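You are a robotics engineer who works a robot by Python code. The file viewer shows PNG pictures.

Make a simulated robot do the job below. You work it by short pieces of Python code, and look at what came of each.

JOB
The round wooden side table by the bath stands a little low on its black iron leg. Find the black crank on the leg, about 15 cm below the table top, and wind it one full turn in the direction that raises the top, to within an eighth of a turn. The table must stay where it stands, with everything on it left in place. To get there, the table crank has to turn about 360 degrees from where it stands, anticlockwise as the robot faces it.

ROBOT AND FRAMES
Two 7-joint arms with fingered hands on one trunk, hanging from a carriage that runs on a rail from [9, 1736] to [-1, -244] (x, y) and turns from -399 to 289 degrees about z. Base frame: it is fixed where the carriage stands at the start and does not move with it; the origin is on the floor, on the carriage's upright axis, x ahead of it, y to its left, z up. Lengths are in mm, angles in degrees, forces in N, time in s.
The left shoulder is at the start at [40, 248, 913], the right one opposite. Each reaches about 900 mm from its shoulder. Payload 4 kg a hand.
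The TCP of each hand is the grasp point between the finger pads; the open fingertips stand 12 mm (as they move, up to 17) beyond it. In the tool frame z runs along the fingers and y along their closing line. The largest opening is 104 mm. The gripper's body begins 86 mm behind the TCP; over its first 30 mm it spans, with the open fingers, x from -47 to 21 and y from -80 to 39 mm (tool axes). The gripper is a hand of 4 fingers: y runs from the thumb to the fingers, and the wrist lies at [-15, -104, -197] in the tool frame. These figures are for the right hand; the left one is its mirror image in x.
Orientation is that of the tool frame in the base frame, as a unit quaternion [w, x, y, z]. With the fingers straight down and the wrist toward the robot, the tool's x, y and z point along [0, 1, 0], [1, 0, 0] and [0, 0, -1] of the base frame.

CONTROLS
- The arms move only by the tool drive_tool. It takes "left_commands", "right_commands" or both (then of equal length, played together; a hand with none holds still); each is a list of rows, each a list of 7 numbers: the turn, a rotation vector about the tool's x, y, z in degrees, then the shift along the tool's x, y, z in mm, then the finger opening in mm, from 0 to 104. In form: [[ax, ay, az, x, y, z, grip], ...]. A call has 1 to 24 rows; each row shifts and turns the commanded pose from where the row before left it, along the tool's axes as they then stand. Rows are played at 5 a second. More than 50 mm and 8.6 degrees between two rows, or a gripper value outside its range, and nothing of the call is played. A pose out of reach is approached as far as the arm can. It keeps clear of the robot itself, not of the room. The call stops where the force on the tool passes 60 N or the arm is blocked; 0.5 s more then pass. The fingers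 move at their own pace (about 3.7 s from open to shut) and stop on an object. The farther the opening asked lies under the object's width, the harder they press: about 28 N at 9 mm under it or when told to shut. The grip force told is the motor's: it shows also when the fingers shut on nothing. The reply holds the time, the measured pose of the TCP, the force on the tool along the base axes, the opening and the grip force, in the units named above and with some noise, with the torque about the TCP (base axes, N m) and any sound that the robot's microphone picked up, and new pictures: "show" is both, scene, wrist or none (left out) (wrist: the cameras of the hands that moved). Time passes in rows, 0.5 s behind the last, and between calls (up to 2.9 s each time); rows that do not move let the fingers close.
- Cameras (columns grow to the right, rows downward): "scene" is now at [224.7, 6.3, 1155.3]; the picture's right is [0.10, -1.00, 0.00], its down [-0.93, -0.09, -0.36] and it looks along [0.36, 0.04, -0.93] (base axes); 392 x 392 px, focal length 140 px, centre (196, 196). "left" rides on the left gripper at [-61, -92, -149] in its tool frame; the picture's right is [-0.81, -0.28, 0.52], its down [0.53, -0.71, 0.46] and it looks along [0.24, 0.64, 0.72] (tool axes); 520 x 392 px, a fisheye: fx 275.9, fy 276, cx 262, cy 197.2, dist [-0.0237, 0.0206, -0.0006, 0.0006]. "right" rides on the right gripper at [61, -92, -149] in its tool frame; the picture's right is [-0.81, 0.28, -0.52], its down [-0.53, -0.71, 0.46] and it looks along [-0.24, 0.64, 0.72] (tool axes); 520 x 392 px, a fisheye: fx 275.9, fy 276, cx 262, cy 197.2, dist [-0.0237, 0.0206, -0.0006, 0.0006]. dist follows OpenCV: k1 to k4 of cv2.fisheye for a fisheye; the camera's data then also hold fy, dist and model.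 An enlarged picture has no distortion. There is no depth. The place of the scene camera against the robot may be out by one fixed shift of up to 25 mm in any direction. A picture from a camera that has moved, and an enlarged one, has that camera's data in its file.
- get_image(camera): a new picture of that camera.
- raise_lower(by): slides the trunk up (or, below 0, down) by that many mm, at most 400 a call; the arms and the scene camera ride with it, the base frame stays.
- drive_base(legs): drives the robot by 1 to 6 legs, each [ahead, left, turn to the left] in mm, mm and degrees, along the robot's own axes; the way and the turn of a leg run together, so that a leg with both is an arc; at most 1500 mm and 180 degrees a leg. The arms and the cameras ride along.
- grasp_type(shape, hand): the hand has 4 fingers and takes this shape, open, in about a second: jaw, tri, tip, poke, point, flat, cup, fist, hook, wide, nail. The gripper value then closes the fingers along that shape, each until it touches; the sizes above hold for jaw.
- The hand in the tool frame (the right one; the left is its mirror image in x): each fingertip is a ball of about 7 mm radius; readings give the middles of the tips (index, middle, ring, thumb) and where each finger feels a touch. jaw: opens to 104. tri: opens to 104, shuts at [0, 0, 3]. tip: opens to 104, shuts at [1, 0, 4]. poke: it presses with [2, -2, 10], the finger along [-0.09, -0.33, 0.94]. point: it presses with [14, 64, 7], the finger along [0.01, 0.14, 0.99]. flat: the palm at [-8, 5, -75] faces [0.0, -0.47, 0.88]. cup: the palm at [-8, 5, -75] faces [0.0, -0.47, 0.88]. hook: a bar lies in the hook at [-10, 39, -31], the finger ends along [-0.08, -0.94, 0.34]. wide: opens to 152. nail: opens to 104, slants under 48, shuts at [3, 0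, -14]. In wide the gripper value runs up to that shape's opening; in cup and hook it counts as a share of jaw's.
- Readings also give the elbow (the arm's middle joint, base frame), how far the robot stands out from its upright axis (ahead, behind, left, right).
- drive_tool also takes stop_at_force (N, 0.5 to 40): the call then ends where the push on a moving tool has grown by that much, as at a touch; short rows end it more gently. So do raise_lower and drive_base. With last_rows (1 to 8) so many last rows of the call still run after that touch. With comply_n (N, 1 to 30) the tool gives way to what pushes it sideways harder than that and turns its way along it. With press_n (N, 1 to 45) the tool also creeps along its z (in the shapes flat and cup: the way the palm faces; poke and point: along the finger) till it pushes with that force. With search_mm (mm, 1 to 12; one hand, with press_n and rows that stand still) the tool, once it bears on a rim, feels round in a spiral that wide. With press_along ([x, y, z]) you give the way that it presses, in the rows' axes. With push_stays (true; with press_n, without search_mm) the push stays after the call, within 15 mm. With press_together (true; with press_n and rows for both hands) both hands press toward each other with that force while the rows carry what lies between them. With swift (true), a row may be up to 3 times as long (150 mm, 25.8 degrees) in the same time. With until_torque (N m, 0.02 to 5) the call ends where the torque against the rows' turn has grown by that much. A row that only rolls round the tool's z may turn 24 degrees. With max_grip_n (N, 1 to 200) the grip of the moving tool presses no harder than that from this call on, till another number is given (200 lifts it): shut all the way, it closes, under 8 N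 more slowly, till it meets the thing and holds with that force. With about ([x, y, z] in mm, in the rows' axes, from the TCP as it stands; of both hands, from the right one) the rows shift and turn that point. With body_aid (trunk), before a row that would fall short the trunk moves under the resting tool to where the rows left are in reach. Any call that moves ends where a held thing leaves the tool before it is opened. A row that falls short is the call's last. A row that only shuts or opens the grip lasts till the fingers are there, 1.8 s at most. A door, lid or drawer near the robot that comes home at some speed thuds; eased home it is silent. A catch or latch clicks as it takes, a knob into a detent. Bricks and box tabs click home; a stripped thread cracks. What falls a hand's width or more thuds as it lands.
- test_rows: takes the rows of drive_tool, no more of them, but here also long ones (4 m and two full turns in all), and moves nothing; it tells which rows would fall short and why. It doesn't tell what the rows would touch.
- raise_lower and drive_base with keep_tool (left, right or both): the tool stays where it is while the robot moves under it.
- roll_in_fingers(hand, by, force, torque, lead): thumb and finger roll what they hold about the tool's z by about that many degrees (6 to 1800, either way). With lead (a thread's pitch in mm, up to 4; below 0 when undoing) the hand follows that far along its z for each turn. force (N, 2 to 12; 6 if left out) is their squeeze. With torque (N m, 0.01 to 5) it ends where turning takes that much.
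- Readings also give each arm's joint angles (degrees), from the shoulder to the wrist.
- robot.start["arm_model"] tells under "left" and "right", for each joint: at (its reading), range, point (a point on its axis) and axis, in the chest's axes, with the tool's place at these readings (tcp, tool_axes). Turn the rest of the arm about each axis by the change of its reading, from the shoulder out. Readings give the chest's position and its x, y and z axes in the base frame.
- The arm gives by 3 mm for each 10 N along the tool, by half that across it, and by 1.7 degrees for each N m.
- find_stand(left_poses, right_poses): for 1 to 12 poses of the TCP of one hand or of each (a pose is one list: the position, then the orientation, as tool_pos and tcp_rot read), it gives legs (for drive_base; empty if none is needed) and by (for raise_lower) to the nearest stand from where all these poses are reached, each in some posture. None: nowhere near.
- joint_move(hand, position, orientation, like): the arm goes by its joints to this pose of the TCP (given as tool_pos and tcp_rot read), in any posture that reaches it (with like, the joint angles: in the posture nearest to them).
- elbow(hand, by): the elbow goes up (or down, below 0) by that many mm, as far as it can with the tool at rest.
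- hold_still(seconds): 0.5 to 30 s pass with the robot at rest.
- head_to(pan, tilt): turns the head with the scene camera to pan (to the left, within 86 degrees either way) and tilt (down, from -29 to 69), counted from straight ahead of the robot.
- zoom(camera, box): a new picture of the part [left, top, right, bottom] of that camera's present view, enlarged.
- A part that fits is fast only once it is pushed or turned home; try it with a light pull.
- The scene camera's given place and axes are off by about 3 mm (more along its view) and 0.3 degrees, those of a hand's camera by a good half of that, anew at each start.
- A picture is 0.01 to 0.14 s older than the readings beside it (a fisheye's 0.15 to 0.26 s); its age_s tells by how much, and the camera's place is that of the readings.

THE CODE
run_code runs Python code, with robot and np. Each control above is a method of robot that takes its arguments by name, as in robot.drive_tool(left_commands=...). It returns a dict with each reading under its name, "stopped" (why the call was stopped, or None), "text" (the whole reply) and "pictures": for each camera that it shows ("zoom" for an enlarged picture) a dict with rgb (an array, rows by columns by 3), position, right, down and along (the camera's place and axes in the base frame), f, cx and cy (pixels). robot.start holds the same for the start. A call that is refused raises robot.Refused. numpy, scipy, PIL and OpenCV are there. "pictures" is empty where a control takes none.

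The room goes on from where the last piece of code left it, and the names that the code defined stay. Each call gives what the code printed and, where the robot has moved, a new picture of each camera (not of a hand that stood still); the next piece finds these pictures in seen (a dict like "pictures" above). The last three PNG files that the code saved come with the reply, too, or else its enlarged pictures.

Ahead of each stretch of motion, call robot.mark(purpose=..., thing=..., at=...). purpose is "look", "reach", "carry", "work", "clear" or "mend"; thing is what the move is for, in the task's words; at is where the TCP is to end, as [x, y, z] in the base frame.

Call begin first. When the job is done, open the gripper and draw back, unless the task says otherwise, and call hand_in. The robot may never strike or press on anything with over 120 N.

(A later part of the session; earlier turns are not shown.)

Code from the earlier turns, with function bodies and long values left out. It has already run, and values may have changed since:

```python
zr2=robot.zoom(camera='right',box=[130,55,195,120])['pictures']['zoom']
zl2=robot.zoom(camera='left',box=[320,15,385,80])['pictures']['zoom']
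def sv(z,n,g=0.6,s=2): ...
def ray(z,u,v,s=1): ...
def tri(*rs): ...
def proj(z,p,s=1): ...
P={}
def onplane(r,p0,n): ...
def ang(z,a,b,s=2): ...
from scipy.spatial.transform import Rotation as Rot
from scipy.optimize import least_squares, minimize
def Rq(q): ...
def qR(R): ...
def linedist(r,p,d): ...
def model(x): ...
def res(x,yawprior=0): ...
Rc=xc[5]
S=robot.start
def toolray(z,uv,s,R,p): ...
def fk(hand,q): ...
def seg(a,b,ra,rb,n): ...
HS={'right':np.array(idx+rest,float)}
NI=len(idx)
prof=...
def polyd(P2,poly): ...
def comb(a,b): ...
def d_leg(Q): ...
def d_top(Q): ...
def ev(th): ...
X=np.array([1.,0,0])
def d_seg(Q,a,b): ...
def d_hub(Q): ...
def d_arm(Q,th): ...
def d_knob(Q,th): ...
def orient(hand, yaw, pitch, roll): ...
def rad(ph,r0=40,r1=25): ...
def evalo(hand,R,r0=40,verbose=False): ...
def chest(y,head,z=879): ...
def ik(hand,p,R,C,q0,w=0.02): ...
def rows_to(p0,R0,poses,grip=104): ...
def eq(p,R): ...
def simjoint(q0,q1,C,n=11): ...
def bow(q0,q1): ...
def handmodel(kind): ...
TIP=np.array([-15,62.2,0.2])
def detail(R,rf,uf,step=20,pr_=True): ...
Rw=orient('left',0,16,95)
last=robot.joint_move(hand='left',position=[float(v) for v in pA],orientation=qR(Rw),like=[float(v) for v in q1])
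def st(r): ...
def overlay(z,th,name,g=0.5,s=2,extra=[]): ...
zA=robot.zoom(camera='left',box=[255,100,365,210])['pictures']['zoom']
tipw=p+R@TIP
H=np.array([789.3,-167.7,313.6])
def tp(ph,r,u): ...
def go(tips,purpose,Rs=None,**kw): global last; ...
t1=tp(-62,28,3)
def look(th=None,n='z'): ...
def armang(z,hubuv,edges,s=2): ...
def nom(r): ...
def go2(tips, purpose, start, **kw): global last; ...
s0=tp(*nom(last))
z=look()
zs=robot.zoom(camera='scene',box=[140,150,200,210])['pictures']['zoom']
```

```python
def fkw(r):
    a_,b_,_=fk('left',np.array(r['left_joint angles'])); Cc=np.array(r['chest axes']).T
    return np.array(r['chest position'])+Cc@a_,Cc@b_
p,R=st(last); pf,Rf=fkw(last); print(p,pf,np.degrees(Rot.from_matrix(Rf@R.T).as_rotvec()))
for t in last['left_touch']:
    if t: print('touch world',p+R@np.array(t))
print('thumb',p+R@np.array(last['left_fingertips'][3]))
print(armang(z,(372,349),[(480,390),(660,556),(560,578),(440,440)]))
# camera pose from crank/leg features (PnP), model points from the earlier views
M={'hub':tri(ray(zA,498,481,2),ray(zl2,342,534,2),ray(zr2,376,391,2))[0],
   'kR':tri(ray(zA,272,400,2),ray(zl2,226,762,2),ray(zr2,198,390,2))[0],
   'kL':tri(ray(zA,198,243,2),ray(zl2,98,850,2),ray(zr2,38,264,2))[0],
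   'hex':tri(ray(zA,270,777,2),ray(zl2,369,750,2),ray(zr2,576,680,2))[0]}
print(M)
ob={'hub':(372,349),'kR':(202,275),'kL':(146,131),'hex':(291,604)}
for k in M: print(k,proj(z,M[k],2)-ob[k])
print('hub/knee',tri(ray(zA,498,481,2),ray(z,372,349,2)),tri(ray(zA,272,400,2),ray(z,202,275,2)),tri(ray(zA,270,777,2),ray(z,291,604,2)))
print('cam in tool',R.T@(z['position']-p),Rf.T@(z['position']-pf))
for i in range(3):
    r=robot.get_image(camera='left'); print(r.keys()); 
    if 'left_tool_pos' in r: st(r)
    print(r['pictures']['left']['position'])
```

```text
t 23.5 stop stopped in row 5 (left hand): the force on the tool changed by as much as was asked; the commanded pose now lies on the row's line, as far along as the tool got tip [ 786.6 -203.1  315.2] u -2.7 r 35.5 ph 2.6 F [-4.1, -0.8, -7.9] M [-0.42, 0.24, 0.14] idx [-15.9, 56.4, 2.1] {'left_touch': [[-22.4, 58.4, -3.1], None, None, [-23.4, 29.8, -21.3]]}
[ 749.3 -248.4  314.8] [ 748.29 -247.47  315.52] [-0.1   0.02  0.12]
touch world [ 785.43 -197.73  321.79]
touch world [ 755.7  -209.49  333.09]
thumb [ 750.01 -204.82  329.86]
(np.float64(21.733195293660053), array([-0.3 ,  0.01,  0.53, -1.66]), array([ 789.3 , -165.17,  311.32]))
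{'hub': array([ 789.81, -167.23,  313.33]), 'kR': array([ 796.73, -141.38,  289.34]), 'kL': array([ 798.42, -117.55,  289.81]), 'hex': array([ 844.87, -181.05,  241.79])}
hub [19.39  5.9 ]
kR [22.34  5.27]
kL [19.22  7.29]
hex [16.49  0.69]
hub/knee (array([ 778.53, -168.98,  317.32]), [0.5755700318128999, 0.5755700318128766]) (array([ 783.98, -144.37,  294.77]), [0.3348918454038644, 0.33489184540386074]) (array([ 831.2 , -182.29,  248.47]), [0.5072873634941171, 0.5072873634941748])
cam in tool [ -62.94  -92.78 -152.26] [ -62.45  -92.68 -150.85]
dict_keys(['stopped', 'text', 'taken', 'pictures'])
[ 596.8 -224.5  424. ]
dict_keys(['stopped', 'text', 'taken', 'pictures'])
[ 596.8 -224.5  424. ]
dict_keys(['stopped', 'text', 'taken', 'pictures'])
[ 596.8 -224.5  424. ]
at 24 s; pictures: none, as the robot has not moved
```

```python
from scipy.interpolate import PchipInterpolator as PC
H=np.array([786.5,-166.7,313.5])
prof0=prof.copy(); prof=prof0+np.array([-2.5,0])
cmd_tip=np.array([789.3,-197.0,315.0]); cmd_R=Rw.copy()
d=cmd_tip-H; ph_s=np.degrees(np.arctan2(d[2],-d[1])); print(ph_s,np.hypot(d[1],d[2]),d[0])
K=np.array([[ph_s,30.3,2.8,0,16,95],[24,29,3.5,0,6,88],[55,31,5,9,4,85],[90,35,7,24,7,85],[130,32,5,24,13,88],[170,26,2.5,14,18,92],[210,24,2.5,6,18,95],[250,26,4,0,17,95],[290,29,4,0,14,95],[330,29,3.5,0,13,95]])
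sch=PC(K[:,0],K[:,1:])
def pose(ph):
    r,u,y,pt,ro=sch(ph); return tp(ph,r,u),orient('left',y,pt,ro)
C=(np.array(last['chest position']),np.array(last['chest axes']).T); sh=C[0]+C[1]@[40,248.3,0]
def check(phs):
    Sx=HS['left']
    print('ph th leg top hub knob-idx crank-fist reach')
    for ph in phs:
        t,R=pose(ph); Q=t+(Sx[:,:3]-TIP)@R.T; th=ph+15
        while (np.minimum(d_arm(Q,th),d_knob(Q,th))-Sx[:,3])[:NI].min()<0: th+=0.5
        c=(np.minimum(d_knob(Q,th-5),d_arm(Q,th-5))-Sx[:,3])[NI:]
        print(np.round([ph,th,(d_leg(Q)-Sx[:,3]).min(),(d_top(Q)-Sx[:,3]).min(),(d_hub(Q)-Sx[:,3]).min(),(d_knob(Q,th)-Sx[:,3])[:NI].min(),c.min(),np.linalg.norm(Q[-2]-sh)],1),Sx[NI+c.argmin(),:3],(R@[-0.05,0.25,0.97]).round(2))
check(np.r_[ph_s,np.arange(15,331,15)])
print(robot.test_rows(left_commands=rows_to(cmd_tip-cmd_R@TIP,cmd_R,[(pose(ph)[0]-pose(ph)[1]@TIP,pose(ph)[1]) for ph in np.arange(15,331,15)]))['text'])
```

```text
2.834111016306512 30.337105992497055 2.7999999999999545
ph th leg top hub knob-idx crank-fist reach
[  2.8  29.8  48.9  66.    7.6  15.6   0.5 605. ] [-18.7  31.6 -27. ] [ 0.91 -0.38 -0.17]
[ 15.   43.   46.9  77.6   6.7  16.5   5.  626.6] [-18.7  31.6 -27. ] [ 0.92 -0.38 -0.09]
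[ 30.   59.   43.9  78.4   6.8  15.2   9.5 635. ] [-18.7  31.6 -27. ] [ 0.93 -0.38 -0.06]
[ 45.   73.   40.5  74.3   7.7  11.8  12.6 637.1] [-18.7  31.6 -27. ] [ 0.96 -0.3  -0.05]
[ 60.   85.5  35.1  68.6   8.6   9.   15.9 638.3] [-18.7  31.6 -27. ] [ 0.98 -0.2  -0.05]
[ 75.   97.5  27.9  60.5  10.2   7.4  20.2 640.6] [-18.7  31.6 -27. ] [ 1.   -0.06 -0.07]
[ 90.  110.5  19.1  53.8  11.3   7.5  23.8 639. ] [-18.7  31.6 -27. ] [ 1.    0.02 -0.1 ]
[105.  125.5  10.6  50.6  10.9   8.3  26.7 630.7] [-18.7  31.6 -27. ] [ 0.99  0.02 -0.13]
[120.  141.5   4.2  48.4   9.9  10.5  29.2 623.6] [ 11.  20. -28.] [ 0.99  0.02 -0.15]
[135.  158.    1.   48.5   8.9  13.1  27.7 618.9] [ 11.  20. -28.] [ 0.99  0.01 -0.18]
[150.  175.5   1.4  50.    7.4  15.4  29.2 609.5] [ 11.  20. -28.] [ 0.98 -0.05 -0.21]
[165.  193.    2.2  51.7   6.2  17.8  28.5 602.5] [-18.7  31.6 -27. ] [ 0.97 -0.13 -0.23]
[180.  209.    2.2  52.4   5.4  19.5  26.8 603.5] [-18.7  31.6 -27. ] [ 0.96 -0.19 -0.22]
[195.  225.5   2.2  53.3   4.5  21.6  25.4 605.8] [-18.7  31.6 -27. ] [ 0.95 -0.24 -0.21]
[210.  241.    2.   54.5   4.1  22.8  24.6 608.6] [-18.7  31.6 -27. ] [ 0.94 -0.28 -0.21]
[225.  255.    3.2  56.2   4.5  22.3  23.8 612.4] [ 11.  20. -28.] [ 0.93 -0.33 -0.2 ]
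[240.  269.    5.3  58.4   4.5  21.4  17.8 617.4] [ 11.  20. -28.] [ 0.91 -0.37 -0.2 ]
[255.  282.5   8.3  61.8   5.   20.3  13.3 622.9] [ 11.  20. -28.] [ 0.91 -0.38 -0.19]
[270.  296.   13.2  67.5   6.1  18.8   9.4 629.8] [ 11.  20. -28.] [ 0.91 -0.38 -0.17]
[285.  310.   20.3  72.9   7.   17.7   7.4 635. ] [ 11.  20. -28.] [ 0.92 -0.38 -0.15]
[300.  325.   27.7  75.3   6.6  17.7   8.  635.4] [ 11.  20. -28.] [ 0.92 -0.38 -0.14]
[315.  340.   34.6  76.6   6.2  17.6  10.6 633.5] [ 11.  20. -28.] [ 0.92 -0.38 -0.13]
[330.  355.5  40.9  76.8   6.   17.8   6.9 629.3] [-18.47  24.4  -27.67] [ 0.92 -0.38 -0.13]
every row is in reach
left fingertips at the last pose, as now bent (base frame): [[792.0, -197.0, 304.0], [704.0, -214.0, 299.0], [695.0, -213.0, 286.0], [755.0, -199.0, 315.0]]
at 24 s; pictures: scene
```

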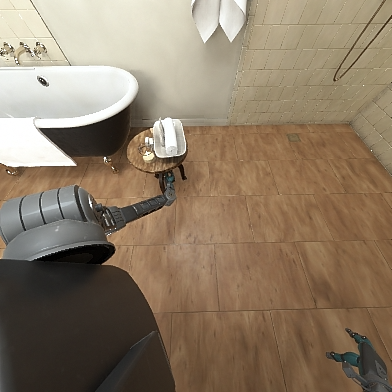

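```python
def run(poses,purpose='work',**kw):
    global last,cmd_tip,cmd_R
    ps=[(t-R@TIP,R) for t,R in poses]
    robot.mark(purpose=purpose,thing="table crank",at=[float(v) for v in ps[-1][0]])
    last=robot.drive_tool(left_commands=rows_to(cmd_tip-cmd_R@TIP,cmd_R,ps),**kw)
    if last['stopped'] is None: cmd_tip,cmd_R=poses[-1]
    else: cmd_R=Rq(last['left_tcp_rot']); cmd_tip=np.array(last['left_tool_pos'])+cmd_R@TIP
    p,R=st(last); print('aim',poses[-1][0].round(1),'nominal tip',(p+R@TIP).round(1),np.round(nom(last),1),'rot err',np.degrees(Rot.from_matrix(R@poses[-1][1].T).as_rotvec()))
    for t in last.get('left_touch',[]):
        if t: print('touch world',p+R@np.array(t))
def pics(th=None):
    global z,zs
    z=robot.zoom(camera='left',box=[175,85,355,265])['pictures']['zoom']; overlay(z,th,'z')
    zs=robot.zoom(camera='scene',box=[140,150,200,210])['pictures']['zoom']; sv(zs,'zs',0.6)
run([pose(ph) for ph in np.linspace(ph_s,100,15)[1:]],stop_at_force=18)
pics()
```

```text
t 26.8 stop None tip [ 797.4 -163.8  354.7] u 10.9 r 41.4 ph 94.0 F [-1.5, -5.8, 3.0] M [0.3, -0.01, 0.1] idx [-13.3, 64.1, -0.7] {'left_touch': [[-12.0, 67.5, -15.1], None, None, None]}
aim [ 793.3 -160.7  347.7] nominal tip [ 798.1 -165.9  356.3] [91.1 42.8 11.6] rot err [ 0.42 -0.65 -0.07]
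touch world [ 784.17 -157.14  355.65]
at 27 s; pictures: scene, left, z.png, zs.png
```

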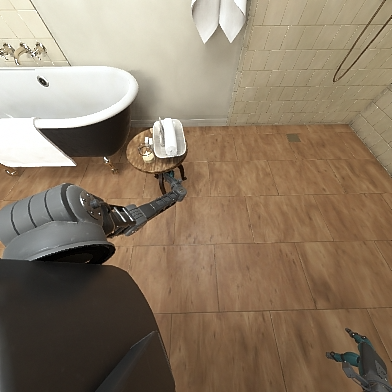

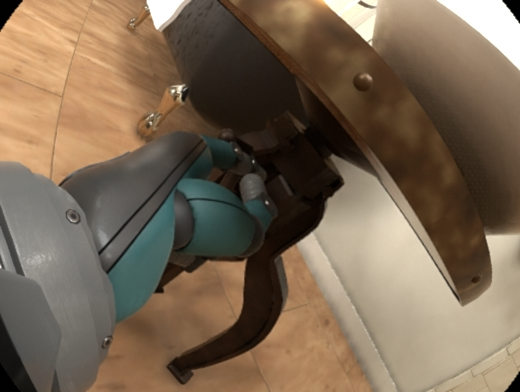

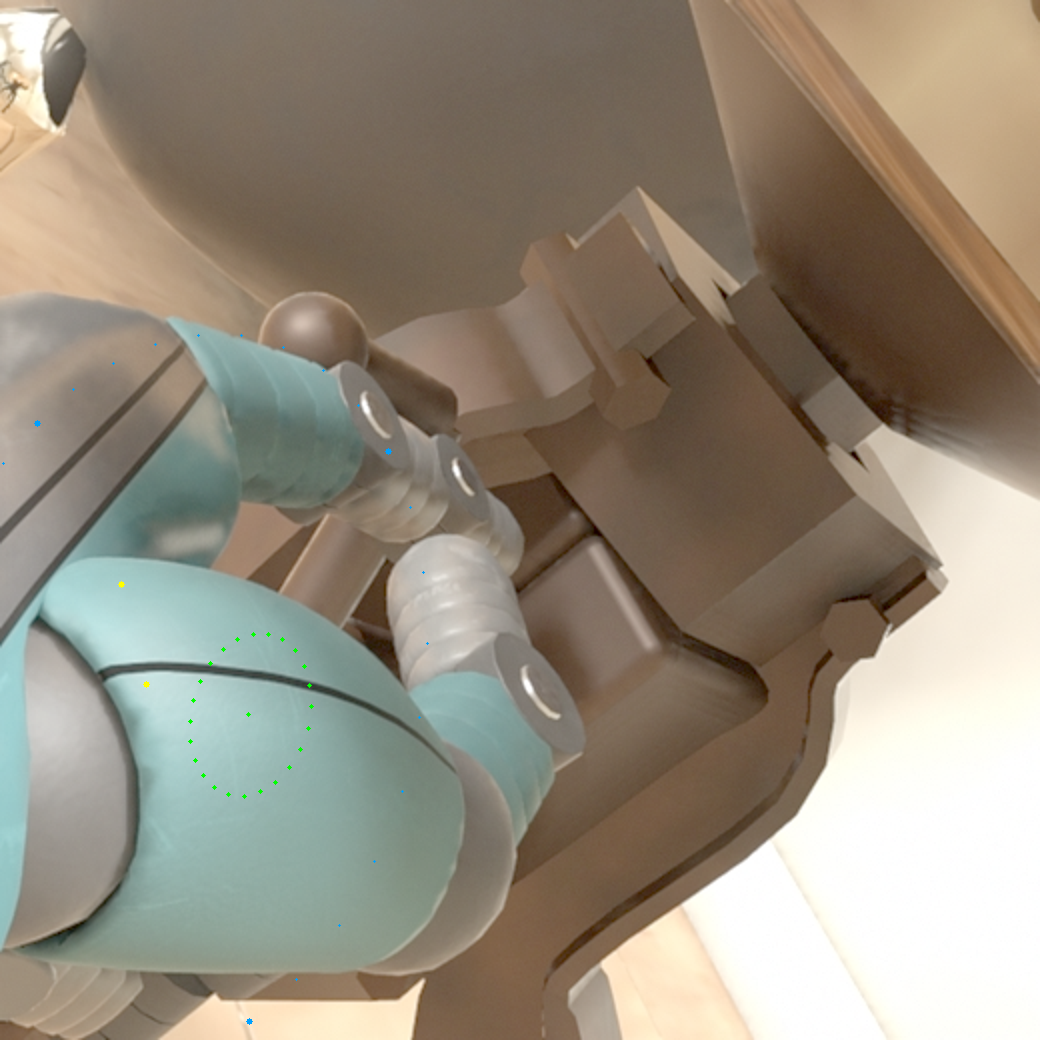

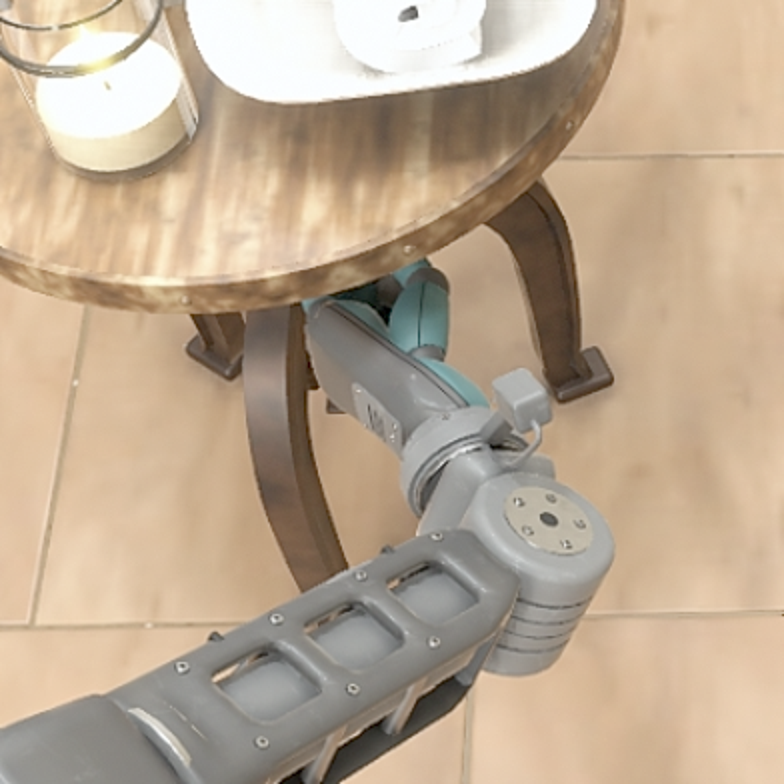

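```python
z100=z
p,R=st(last); pf,Rf=fkw(last); print(p,pf)
o,d=ray(z,315,337,2)
print('ball angular', ang(z,(260,333),(369,345)), 'zA',ang(zA,(451,938),(580,938)),ang(zA,(515,874),(515,1003)), np.linalg.norm(zA['position']-[764.5,-218.5,297]))
for xx in (758,761,764,767):
    k=onplane((o,d),np.array([xx,0,0]),X); e=k-H; print(xx,k,'r',np.hypot(e[1],e[2]),'th',np.degrees(np.arctan2(e[2],-e[1])),'dist',np.linalg.norm(k-o))
for nm,a_,b_ in [('hex lowfront corner',(985,343),(676,626)),('leg/hex',(836,104),(524,433)),('box corner',(975,385),(655,645)),('box corner2',(880,218),(595,542))]:
    print(nm,tri(ray(zA,*a_,2),ray(z,*b_,2)))
print('tip proj',proj(z,p+R@np.array(last['left_fingertips'][0]),2))
zz=robot.zoom(camera='left',box=[150,230,310,390])['pictures']['zoom']; overlay(zz,None,'zz',extra=[M['hex']])
zz2=robot.zoom(camera='left',box=[205,110,285,190])['pictures']['zoom']; overlay(zz2,113,'zz2')
```

```text
t 26.8 stop None tip [ 797.4 -163.8  354.7] u 10.9 r 41.4 ph 94.0 F [-1.5, -5.8, 3.0] M [0.3, -0.01, 0.1] idx [-13.3, 64.1, -0.7] {'left_touch': [[-12.0, 67.5, -15.1], None, None, None]}
[ 781.3 -226.   342.3] [ 781.01 -225.3   341.58]
ball angular 0.0730613062711929 zA 0.052510034010035386 0.05345379334300647 285.36196312753384
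758 [ 758.   -147.4   366.42] r 56.33110574309913 th 110.0311892942308 dist 198.39327154382514
761 [ 761.   -144.41  365.02] r 56.13286962780247 th 113.39974800953107 dist 202.86158847048782
764 [ 764.   -141.41  363.61] r 56.1296387248103 th 116.78041157249204 dist 207.32990539715055
767 [ 767.   -138.41  362.2 ] r 56.321446593795685 th 120.14974281984472 dist 211.79822232381326
hex lowfront corner (array([ 829.1 , -179.45,  366.91]), [1.031082462304646, 1.0310824623045554])
leg/hex (array([ 805.49, -147.55,  368.13]), [1.473667111995707, 1.47366711199565])
box corner (array([ 820.89, -184.01,  364.63]), [1.249366330368658, 1.2493663303685634])
box corner2 (array([ 825.75, -159.22,  363.38]), [0.827682890674423, 0.82768289067443])
tip proj [469.97 556.13]
at 27 s; pictures: zz.png, zz2.png
```

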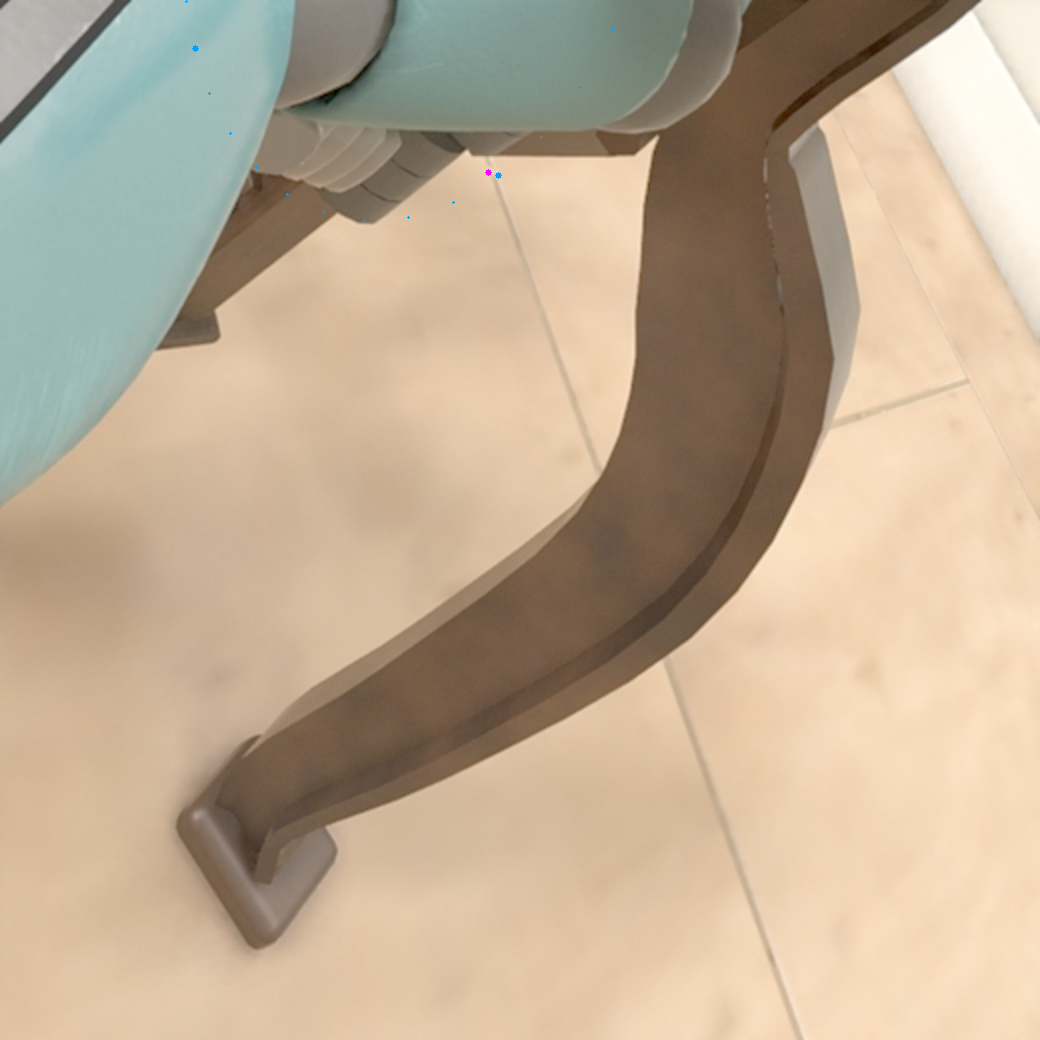

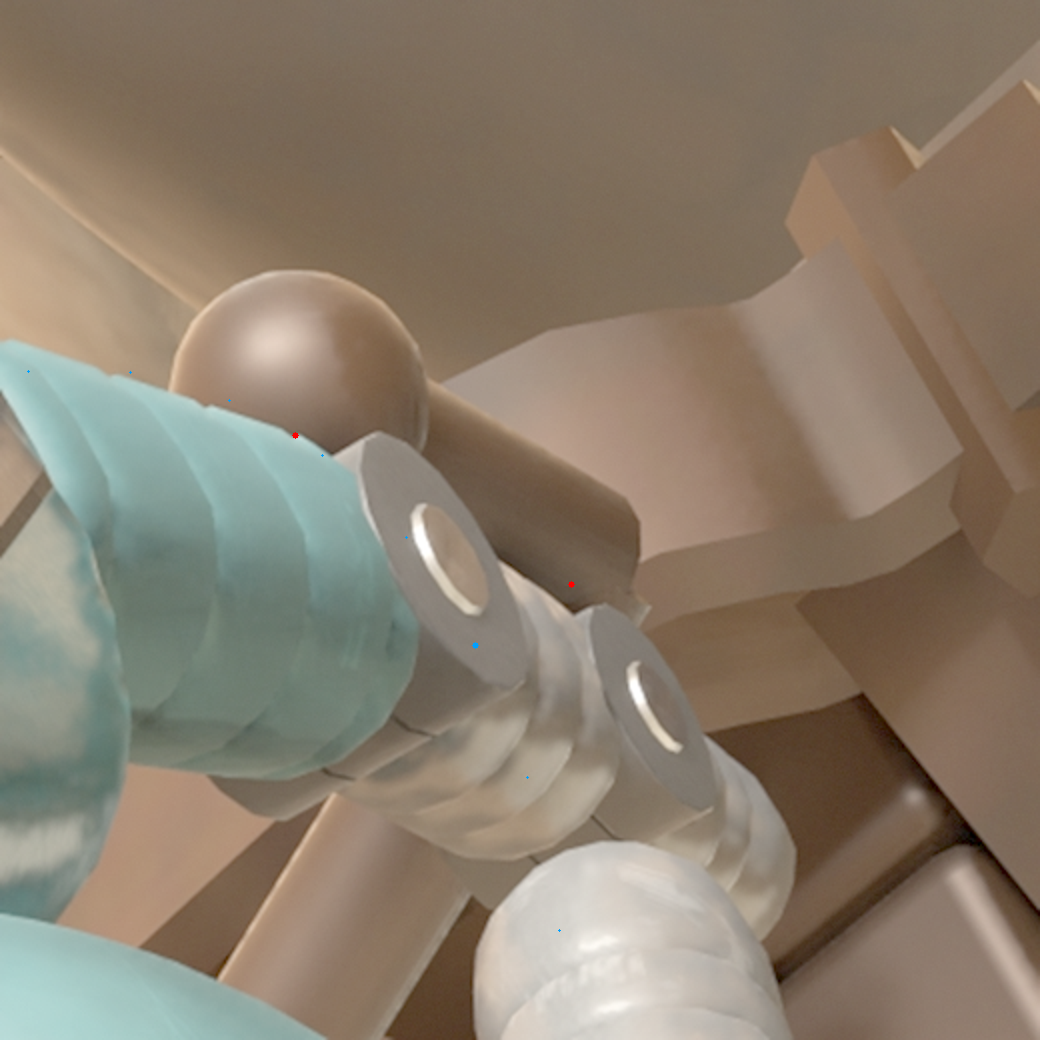

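```python
print('hex',tri(ray(zA,270,777,2),ray(zz,472,155,2)),M['hex'])
print('hex with start views',tri(ray(zl2,369,750,2),ray(zz,472,155,2)),tri(ray(zr2,576,680,2),ray(zz,472,155,2)))
print(last['text'])
# fit hub offset and angle from ball, stem and arm edges in this view together with the earlier hub ray
def f(x):
    Hh=x[:3]; e=ev(x[3]); r=[]
    o,d=ray(zz2,300,399,2); r+=list(np.cross(Hh+e*Rc-24.2*X-o,d))
    for uv in [(330,800),(222,977),(467,900),(385,1035)]: r.append(linedist(ray(zz2,*uv,2),Hh+2.7*X,e)-5.3)
    for uv in [(435,381),(625,497),(505,565)]: r.append(linedist(ray(zz2,*uv,2),Hh+e*Rc,X)-4.8)
    o,d=ray(zA,498,481,2); r+=list(np.cross(Hh-o,d))
    return np.array(r)
so=least_squares(f,np.r_[H,113]); print(so.x,so.fun)
```

```text
hex (array([ 832.61, -181.83,  248.62]), [1.2299813464293206, 1.2299813464293743]) [ 844.87 -181.05  241.79]
hex with start views (array([ 837.29, -178.83,  244.83]), [0.6652212665855128, 0.6652212665856362]) (array([ 821.42, -187.91,  262.56]), [2.491470067453728, 2.491470067453578])
clock: 26.8
left_tool_pos: [781.3, -226.0, 342.3]
left_tcp_rot: [0.645, 0.084, 0.755, -0.08]
left_contact_force: [-1.5, -5.8, 3.0]
left_moment: [0.3, -0.01, 0.1]
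left_width: 0.2
left_finger_force: 0.1
left_shape: point
left_fingertips: [[-13.3, 64.1, -0.7], [9.7, -7.6, -58.2], [25.4, -9.9, -63.3], [-17.9, 30.9, -27.7]]
left_touch: [[-12.0, 67.5, -15.1], -, -, -]
left_joint angles: [-0.7, 16.9, 12.0, 53.6, 101.2, 62.6, 27.5]
left_elbow: [334.8, -112.9, 570.7]
right_tool_pos: [-91.8, -873.0, 426.5]
right_tcp_rot: [0.0, 0.969, 0.246, 0.0]
right_contact_force: [-0.9, 0.3, -0.2]
right_moment: [0.0, 0.02, -0.01]
right_width: 103.9
right_finger_force: 0.0
right_shape: jaw
right_fingertips: [[6.1, 58.7, 3.2], [-11.2, 58.7, 3.3], [-28.0, 59.1, 0.4], [0.0, -58.8, 1.6]]
right_joint angles: [1.3, 41.2, -8.6, 98.7, 32.2, -56.2, 14.6]
right_elbow: [-366.1, -507.2, 633.1]
left joints allow a turn about the tool's z of: [40.0, -70.0]
trunk travel left (down, up): [-1.0, 762.0]
robot x, y, heading: [-1.0, -222.1, -61.5]
stands out: [607.0, 94.0, 738.0, 536.0]
chest position: [-1.1, -220.9, 877.9]
chest axes: [[0.4772, -0.8788, 0.0009], [0.8788, 0.4772, -0.0007], [0.0002, 0.0011, 1.0]]
head pan, tilt: [60.1, 62.0]
[ 779.51 -169.15  317.31  110.36] [-0.16  0.03 -0.28  0.07 -0.   -0.08  0.08 -0.4  -0.62 -1.81 -0.13  0.54 -0.18]
at 27 s; pictures: none, as the robot has not moved
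```

```python
H=np.array([784,-167,315.]); prof=prof0+np.array([-5.3,1.7])
P['kneeR']=M['kR']-M['hub']+H; P['kneeL']=M['kL']-M['hub']+H
cmd_tip=np.array([798,-161.3,353.7])
t2=tp(87,30,2.5); print(t2)
R2=orient('left',24,10,86)
run([(np.array([796,-165.5,353.5]),cmd_R),(np.array([791.5,-168,349.5]),orient('left',24,9,86)),(t2,R2),(t2,R2)],stop_at_force=15)
pics()
```

```text
[ 786.5  -168.57  344.96]
t 28.2 stop None tip [ 789.1 -171.3  345. ] u 5.1 r 30.3 ph 81.8 F [0.8, -2.0, 1.5] M [0.12, -0.03, -0.11] idx [-13.4, 61.5, 1.2] {'left_touch': [[-9.8, 68.9, -2.9], None, None, None]}
aim [ 786.5 -168.6  345. ] nominal tip [ 788.6 -170.4  346.8] [83.9 31.9  4.6] rot err [ 0.31 -0.7  -0.3 ]
touch world [ 786.3  -163.15  341.88]
at 28 s; pictures: scene, left, z.png, zs.png
```

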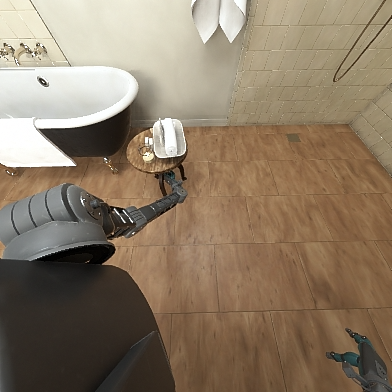

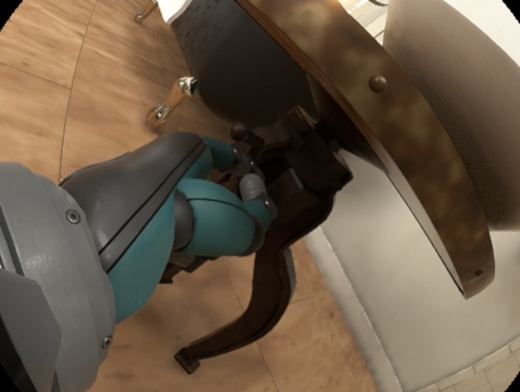

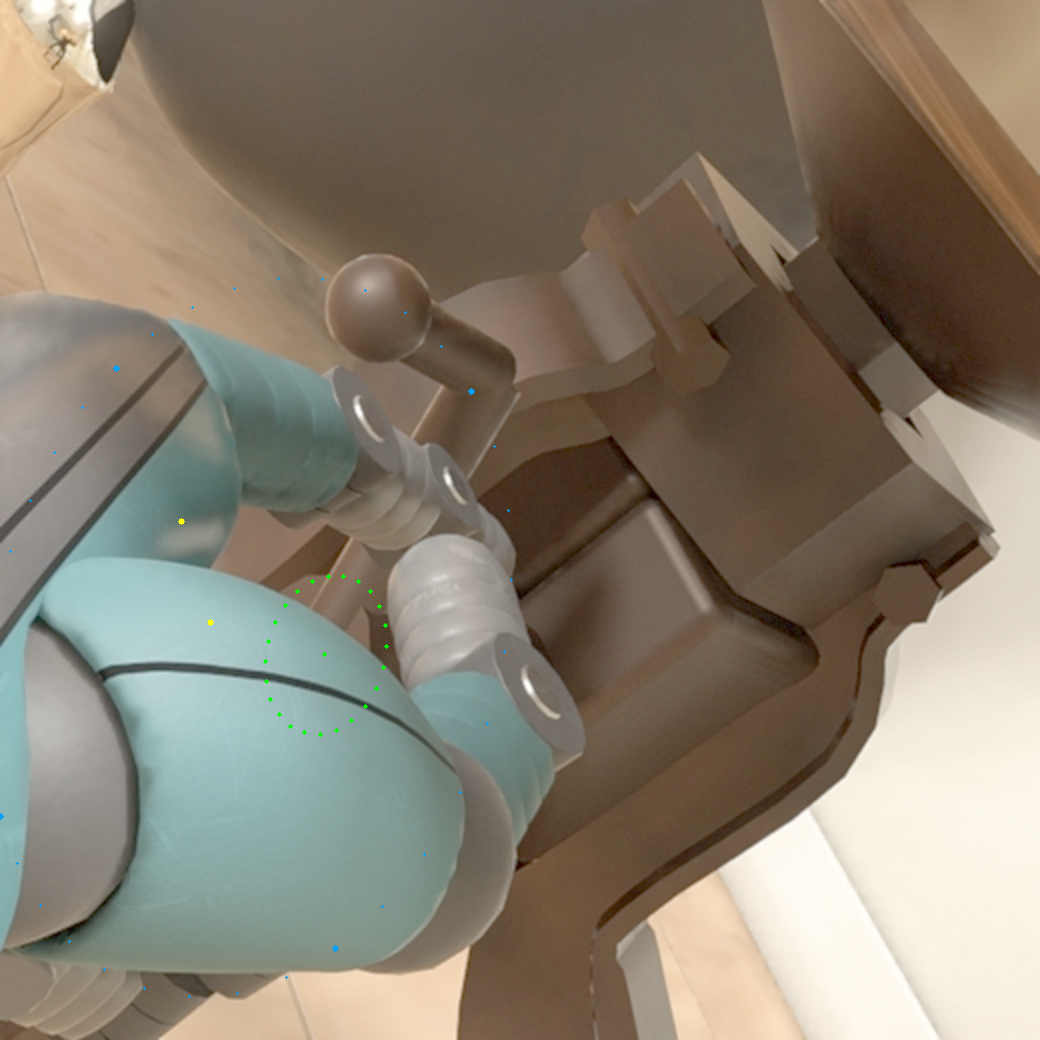

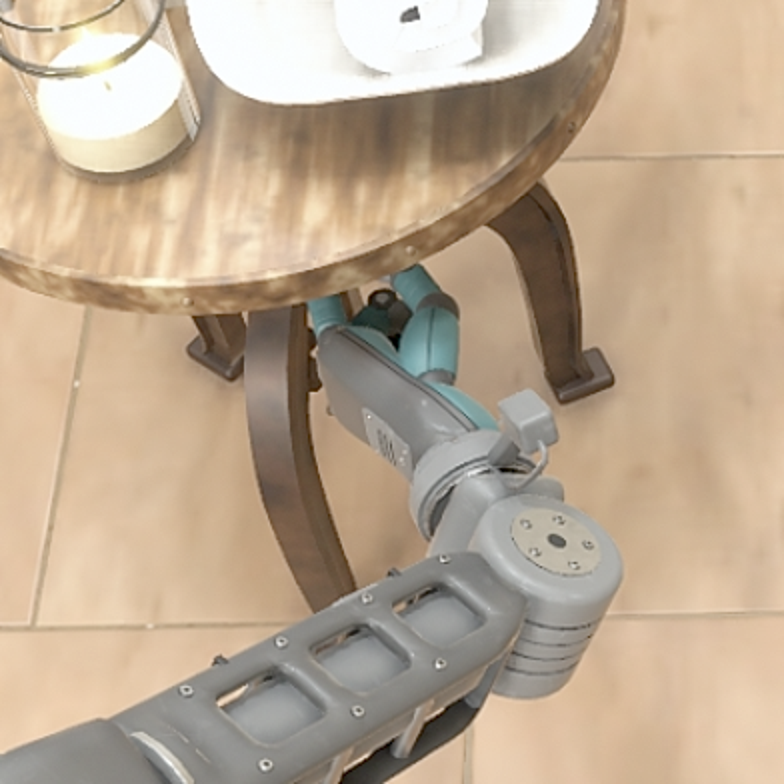

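```python
cmd_tip=cmd_tip+np.array([1.4,-0.2,0.6])
K=np.array([[80,30,3.5,24,10,86],[130,31,2.3,26,13,88],[170,29,2.3,22,17,92],[195,27,2.3,19,18,95],[220,25.5,2.5,16,18,95],[240,29,4,13,18,95],[260,34,4.5,7,17,95],[290,35,4,0,15,95],[330,31,3,0,13,95]])
sch=PC(K[:,0],K[:,1:])
def posef(ph,k=1.0):
    t,R=pose(ph); r=sch(ph)[0]; dl=np.arcsin(12.8/r); F=270/(r*np.cos(dl))
    return t+k*0.8*F*ev(ph+np.degrees(dl)+90),R
check(np.arange(85,331,15))
phs=np.linspace(84,190,17)[1:]
run([posef(ph,min(1,0.55+0.25*i)) for i,ph in enumerate(phs)],stop_at_force=19)
pics()
```

```text
ph th leg top hub knob-idx crank-fist reach
[ 85.  109.5  23.5  50.9   8.6  11.2  26.4 628.6] [-18.7  31.6 -27. ] [ 0.99  0.03 -0.14]
[100.  124.   16.1  48.5   9.3  12.1  30.1 625.7] [-18.7  31.6 -27. ] [ 0.99  0.05 -0.15]
[115.  138.5   9.5  48.2   9.7  12.6  33.  623. ] [-18.7  31.6 -27. ] [ 0.99  0.05 -0.16]
[130.  153.5   4.5  48.7   9.8  13.5  29.9 621.3] [ 11.  20. -28.] [ 0.99  0.05 -0.17]
[145.  169.    2.4  50.3   9.5  14.6  28.1 618.4] [ 11.  20. -28.] [ 0.98  0.04 -0.19]
[160.  184.5   2.2  52.9   8.7  15.8  27.5 614.8] [-18.7  31.6 -27. ] [ 0.98  0.   -0.2 ]
[175.  200.5   2.1  51.6   7.9  17.3  24.8 614.2] [-18.7  31.6 -27. ] [ 0.98 -0.02 -0.21]
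[190.  217.    2.1  51.3   7.   19.1  22.5 615.3] [-18.7  31.6 -27. ] [ 0.98 -0.05 -0.21]
[205.  233.    0.9  53.1   6.2  20.4  21.1 618.3] [-18.7  31.6 -27. ] [ 0.98 -0.08 -0.21]
[220.  249.    2.1  55.5   5.5  21.2  20.7 620.9] [-18.7  31.6 -27. ] [ 0.97 -0.11 -0.21]
[235.  261.    3.7  57.2   6.4  18.7  20.2 624.6] [-18.7  31.6 -27. ] [ 0.97 -0.15 -0.21]
[250.  272.5   6.4  61.5   9.4  14.8  14.1 628.6] [ 11.  20. -28.] [ 0.96 -0.21 -0.2 ]
[265.  286.   11.5  67.7  11.4  12.6   8.6 632.2] [ 11.  20. -28.] [ 0.94 -0.29 -0.19]
[280.  300.5  18.6  72.6  12.1  12.    6.9 633.8] [ 11.  20. -28.] [ 0.92 -0.36 -0.17]
[295.  315.5  27.   76.4  12.   12.    7.2 634.7] [ 11.  20. -28.] [ 0.92 -0.38 -0.15]
[310.  331.5  35.1  78.8  10.5  13.1   9.  633.2] [ 11.  20. -28.] [ 0.92 -0.38 -0.14]
[325.  348.   41.2  79.9   8.6  15.    7.1 629.3] [-18.47  24.4  -27.67] [ 0.92 -0.38 -0.13]
t 31.7 stop stopped in row 15 (left hand): the force on the tool changed by as much as was asked; the commanded pose now lies on the row's line, as far along as the tool got tip [ 787.6 -148.   326.6] u 3.6 r 22.2 ph 148.6 F [-2.6, -5.8, 10.5] M [0.74, -0.18, 0.07] idx [-9.3, 66.0, -0.9] {'left_touch': [[-10.2, 68.6, 2.1], None, None, None]}
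aim [ 786.3 -145.5  303.2] nominal tip [ 788.9 -151.5  332.4] [131.6  23.3   4.9] rot err [ 6.07 -3.2   1.66]
touch world [ 791.27 -146.24  326.57]
at 32 s; pictures: scene, left, z.png, zs.png
```

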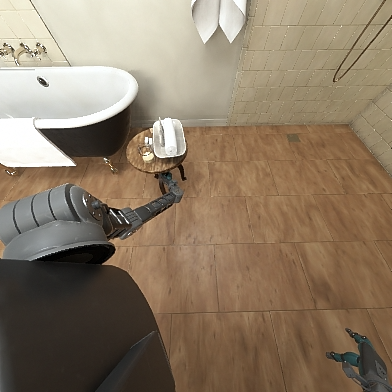

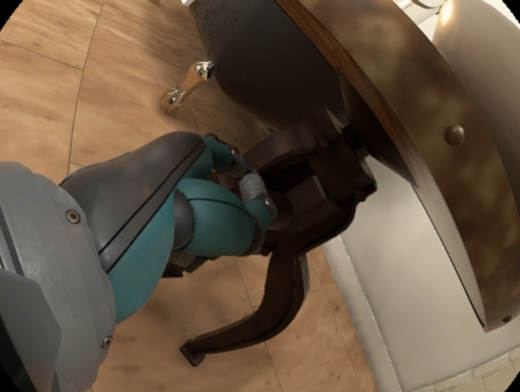

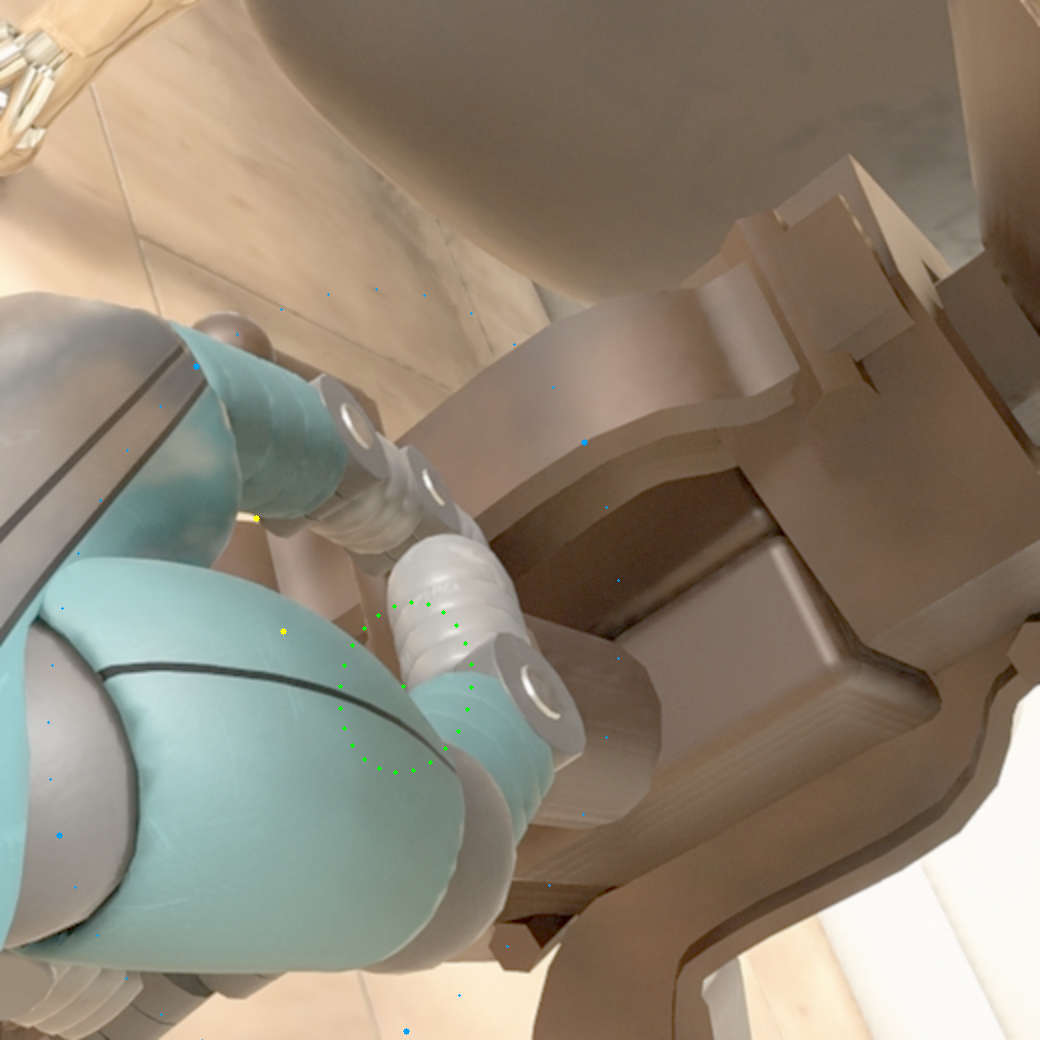

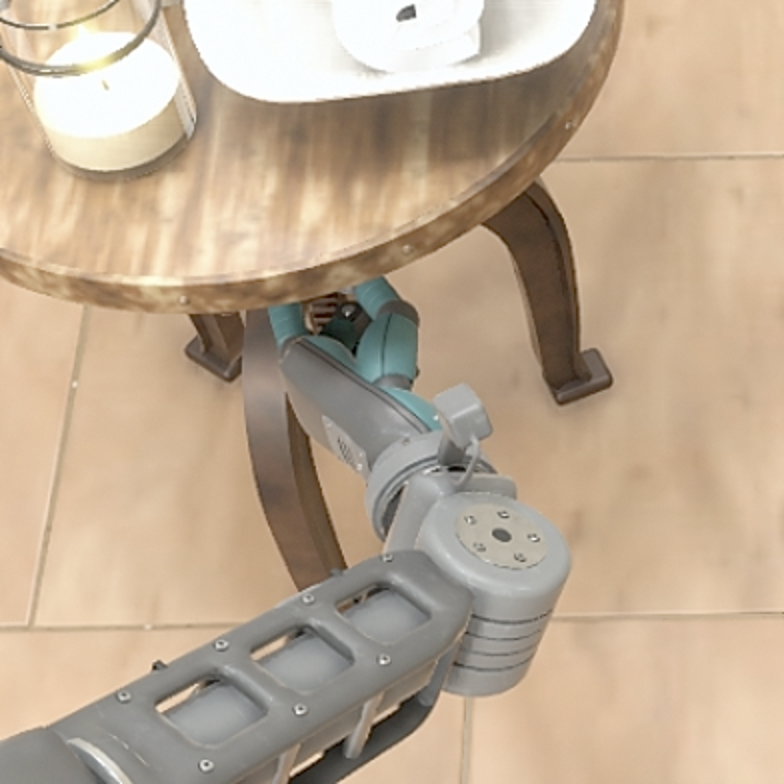

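```python
z175=z
c0=cmd_tip.copy()
run([(c0+[-1,-1,8],cmd_R),(c0+[-2.5,1,12],cmd_R),(c0+[-2.5,1,12],cmd_R),(c0+[-2.5,1,12],cmd_R)])
pics()
```

```text
t 32.9 stop None tip [ 781.5 -135.9  330.6] u -2.5 r 34.8 ph 153.3 F [-0.7, -0.4, 0.2] M [-0.02, 0.03, -0.01] idx [-10.9, 69.8, -3.2] {}
aim [ 786.4 -150.5  344.4] nominal tip [ 783.9 -143.7  335.1] [139.2  30.8  -0.1] rot err [-1.08  1.13  0.12]
at 33 s; pictures: scene, left, z.png, zs.png
```

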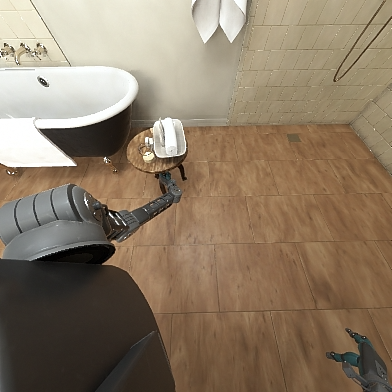

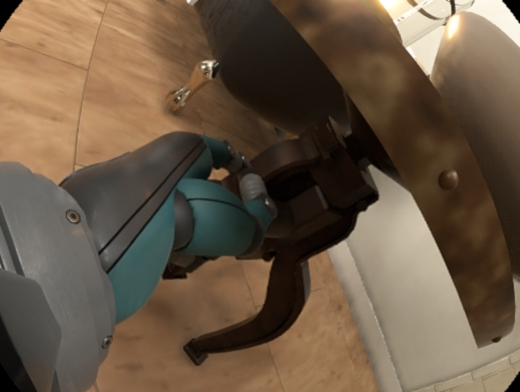

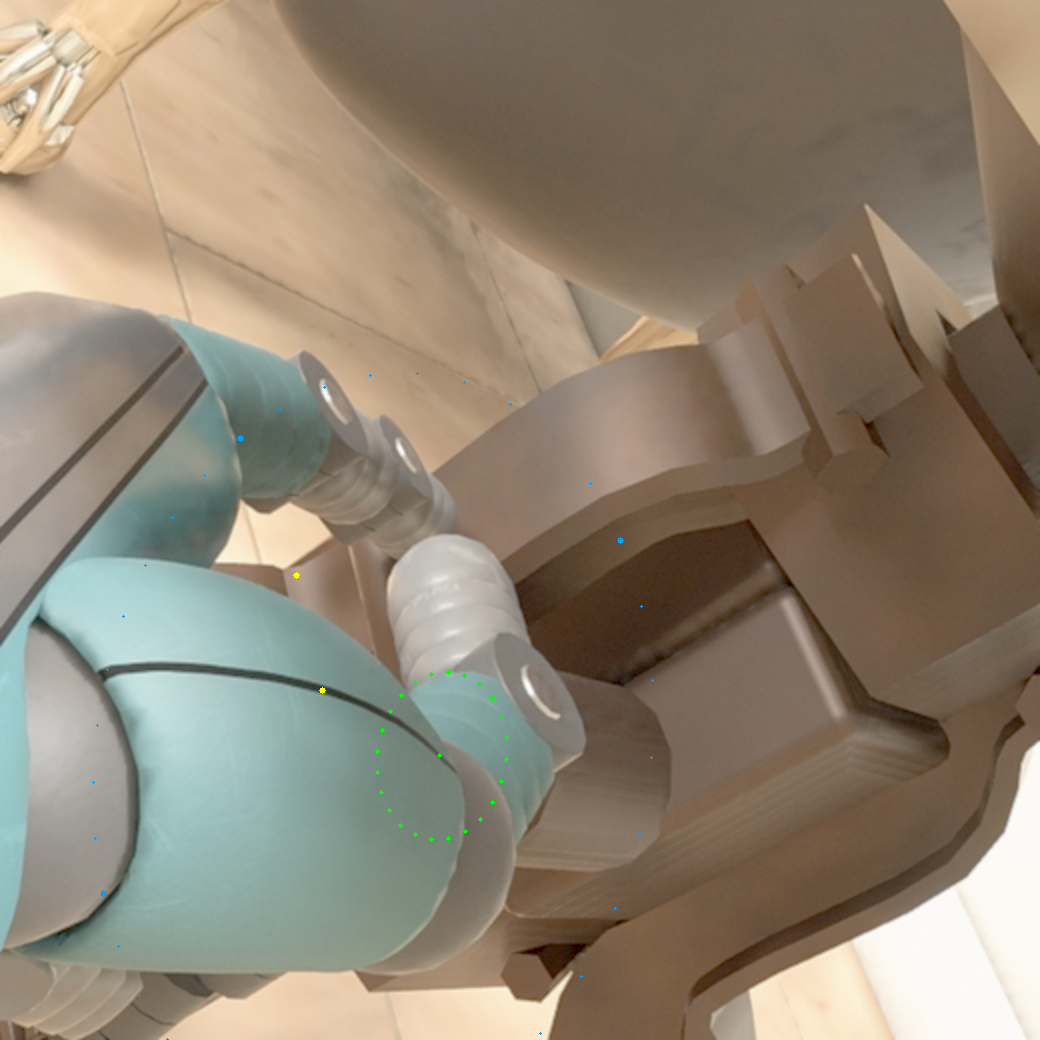

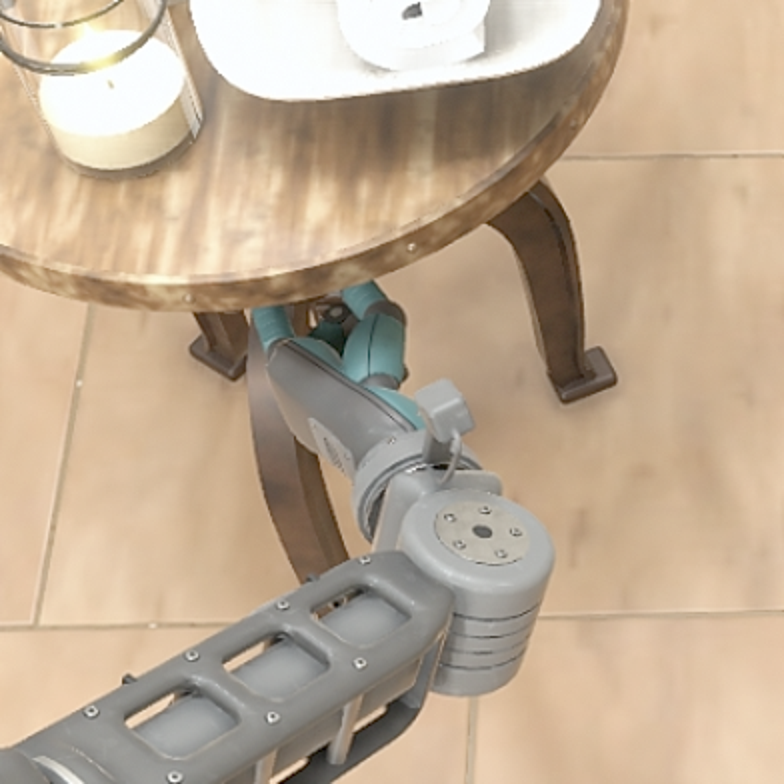

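```python
p,R=st(last); cmd_R=R; cmd_tip=p+R@TIP
f=lambda t:[linedist(ray(z,*uv,2),H+2.7*X+np.array([0,0.8,-1]),ev(t[0]))-5.3 for uv in [(350,548),(374,640)]]
print('theta',least_squares(f,[170]).x)
def roll_tip(th,s,u): return H+u*X+s*ev(th)-12*ev(th+90)
t3=H+np.array([2,33,16]); R3=orient('left',22,17,92)
def slerp(Ra,Rb,t): return Ra@Rot.from_rotvec(Rot.from_matrix(Ra.T@Rb).as_rotvec()*t).as_matrix()
c0,R0=cmd_tip.copy(),cmd_R.copy()
run([(c0+(t3-c0)*t,slerp(R0,R3,t)) for t in np.linspace(0.2,1,5)],stop_at_force=4)
pics()
```

```text
t 32.9 stop None tip [ 781.5 -135.9  330.6] u -2.5 r 34.8 ph 153.3 F [-0.7, -0.4, 0.2] M [-0.02, 0.03, -0.01] idx [-10.9, 69.8, -3.2] {}
theta [177.97]
t 34.4 stop None tip [ 786.9 -132.4  330.5] u 2.9 r 37.9 ph 155.8 F [-0.2, 0.4, 0.9] M [0.06, 0.03, -0.03] idx [-14.0, 63.5, -0.9] {}
aim [ 786. -134.  331.] nominal tip [ 787.9 -133.8  331.5] [153.6  37.1   3.9] rot err [ 0.28 -0.08  0.28]
at 34 s; pictures: scene, left, z.png, zs.png
```

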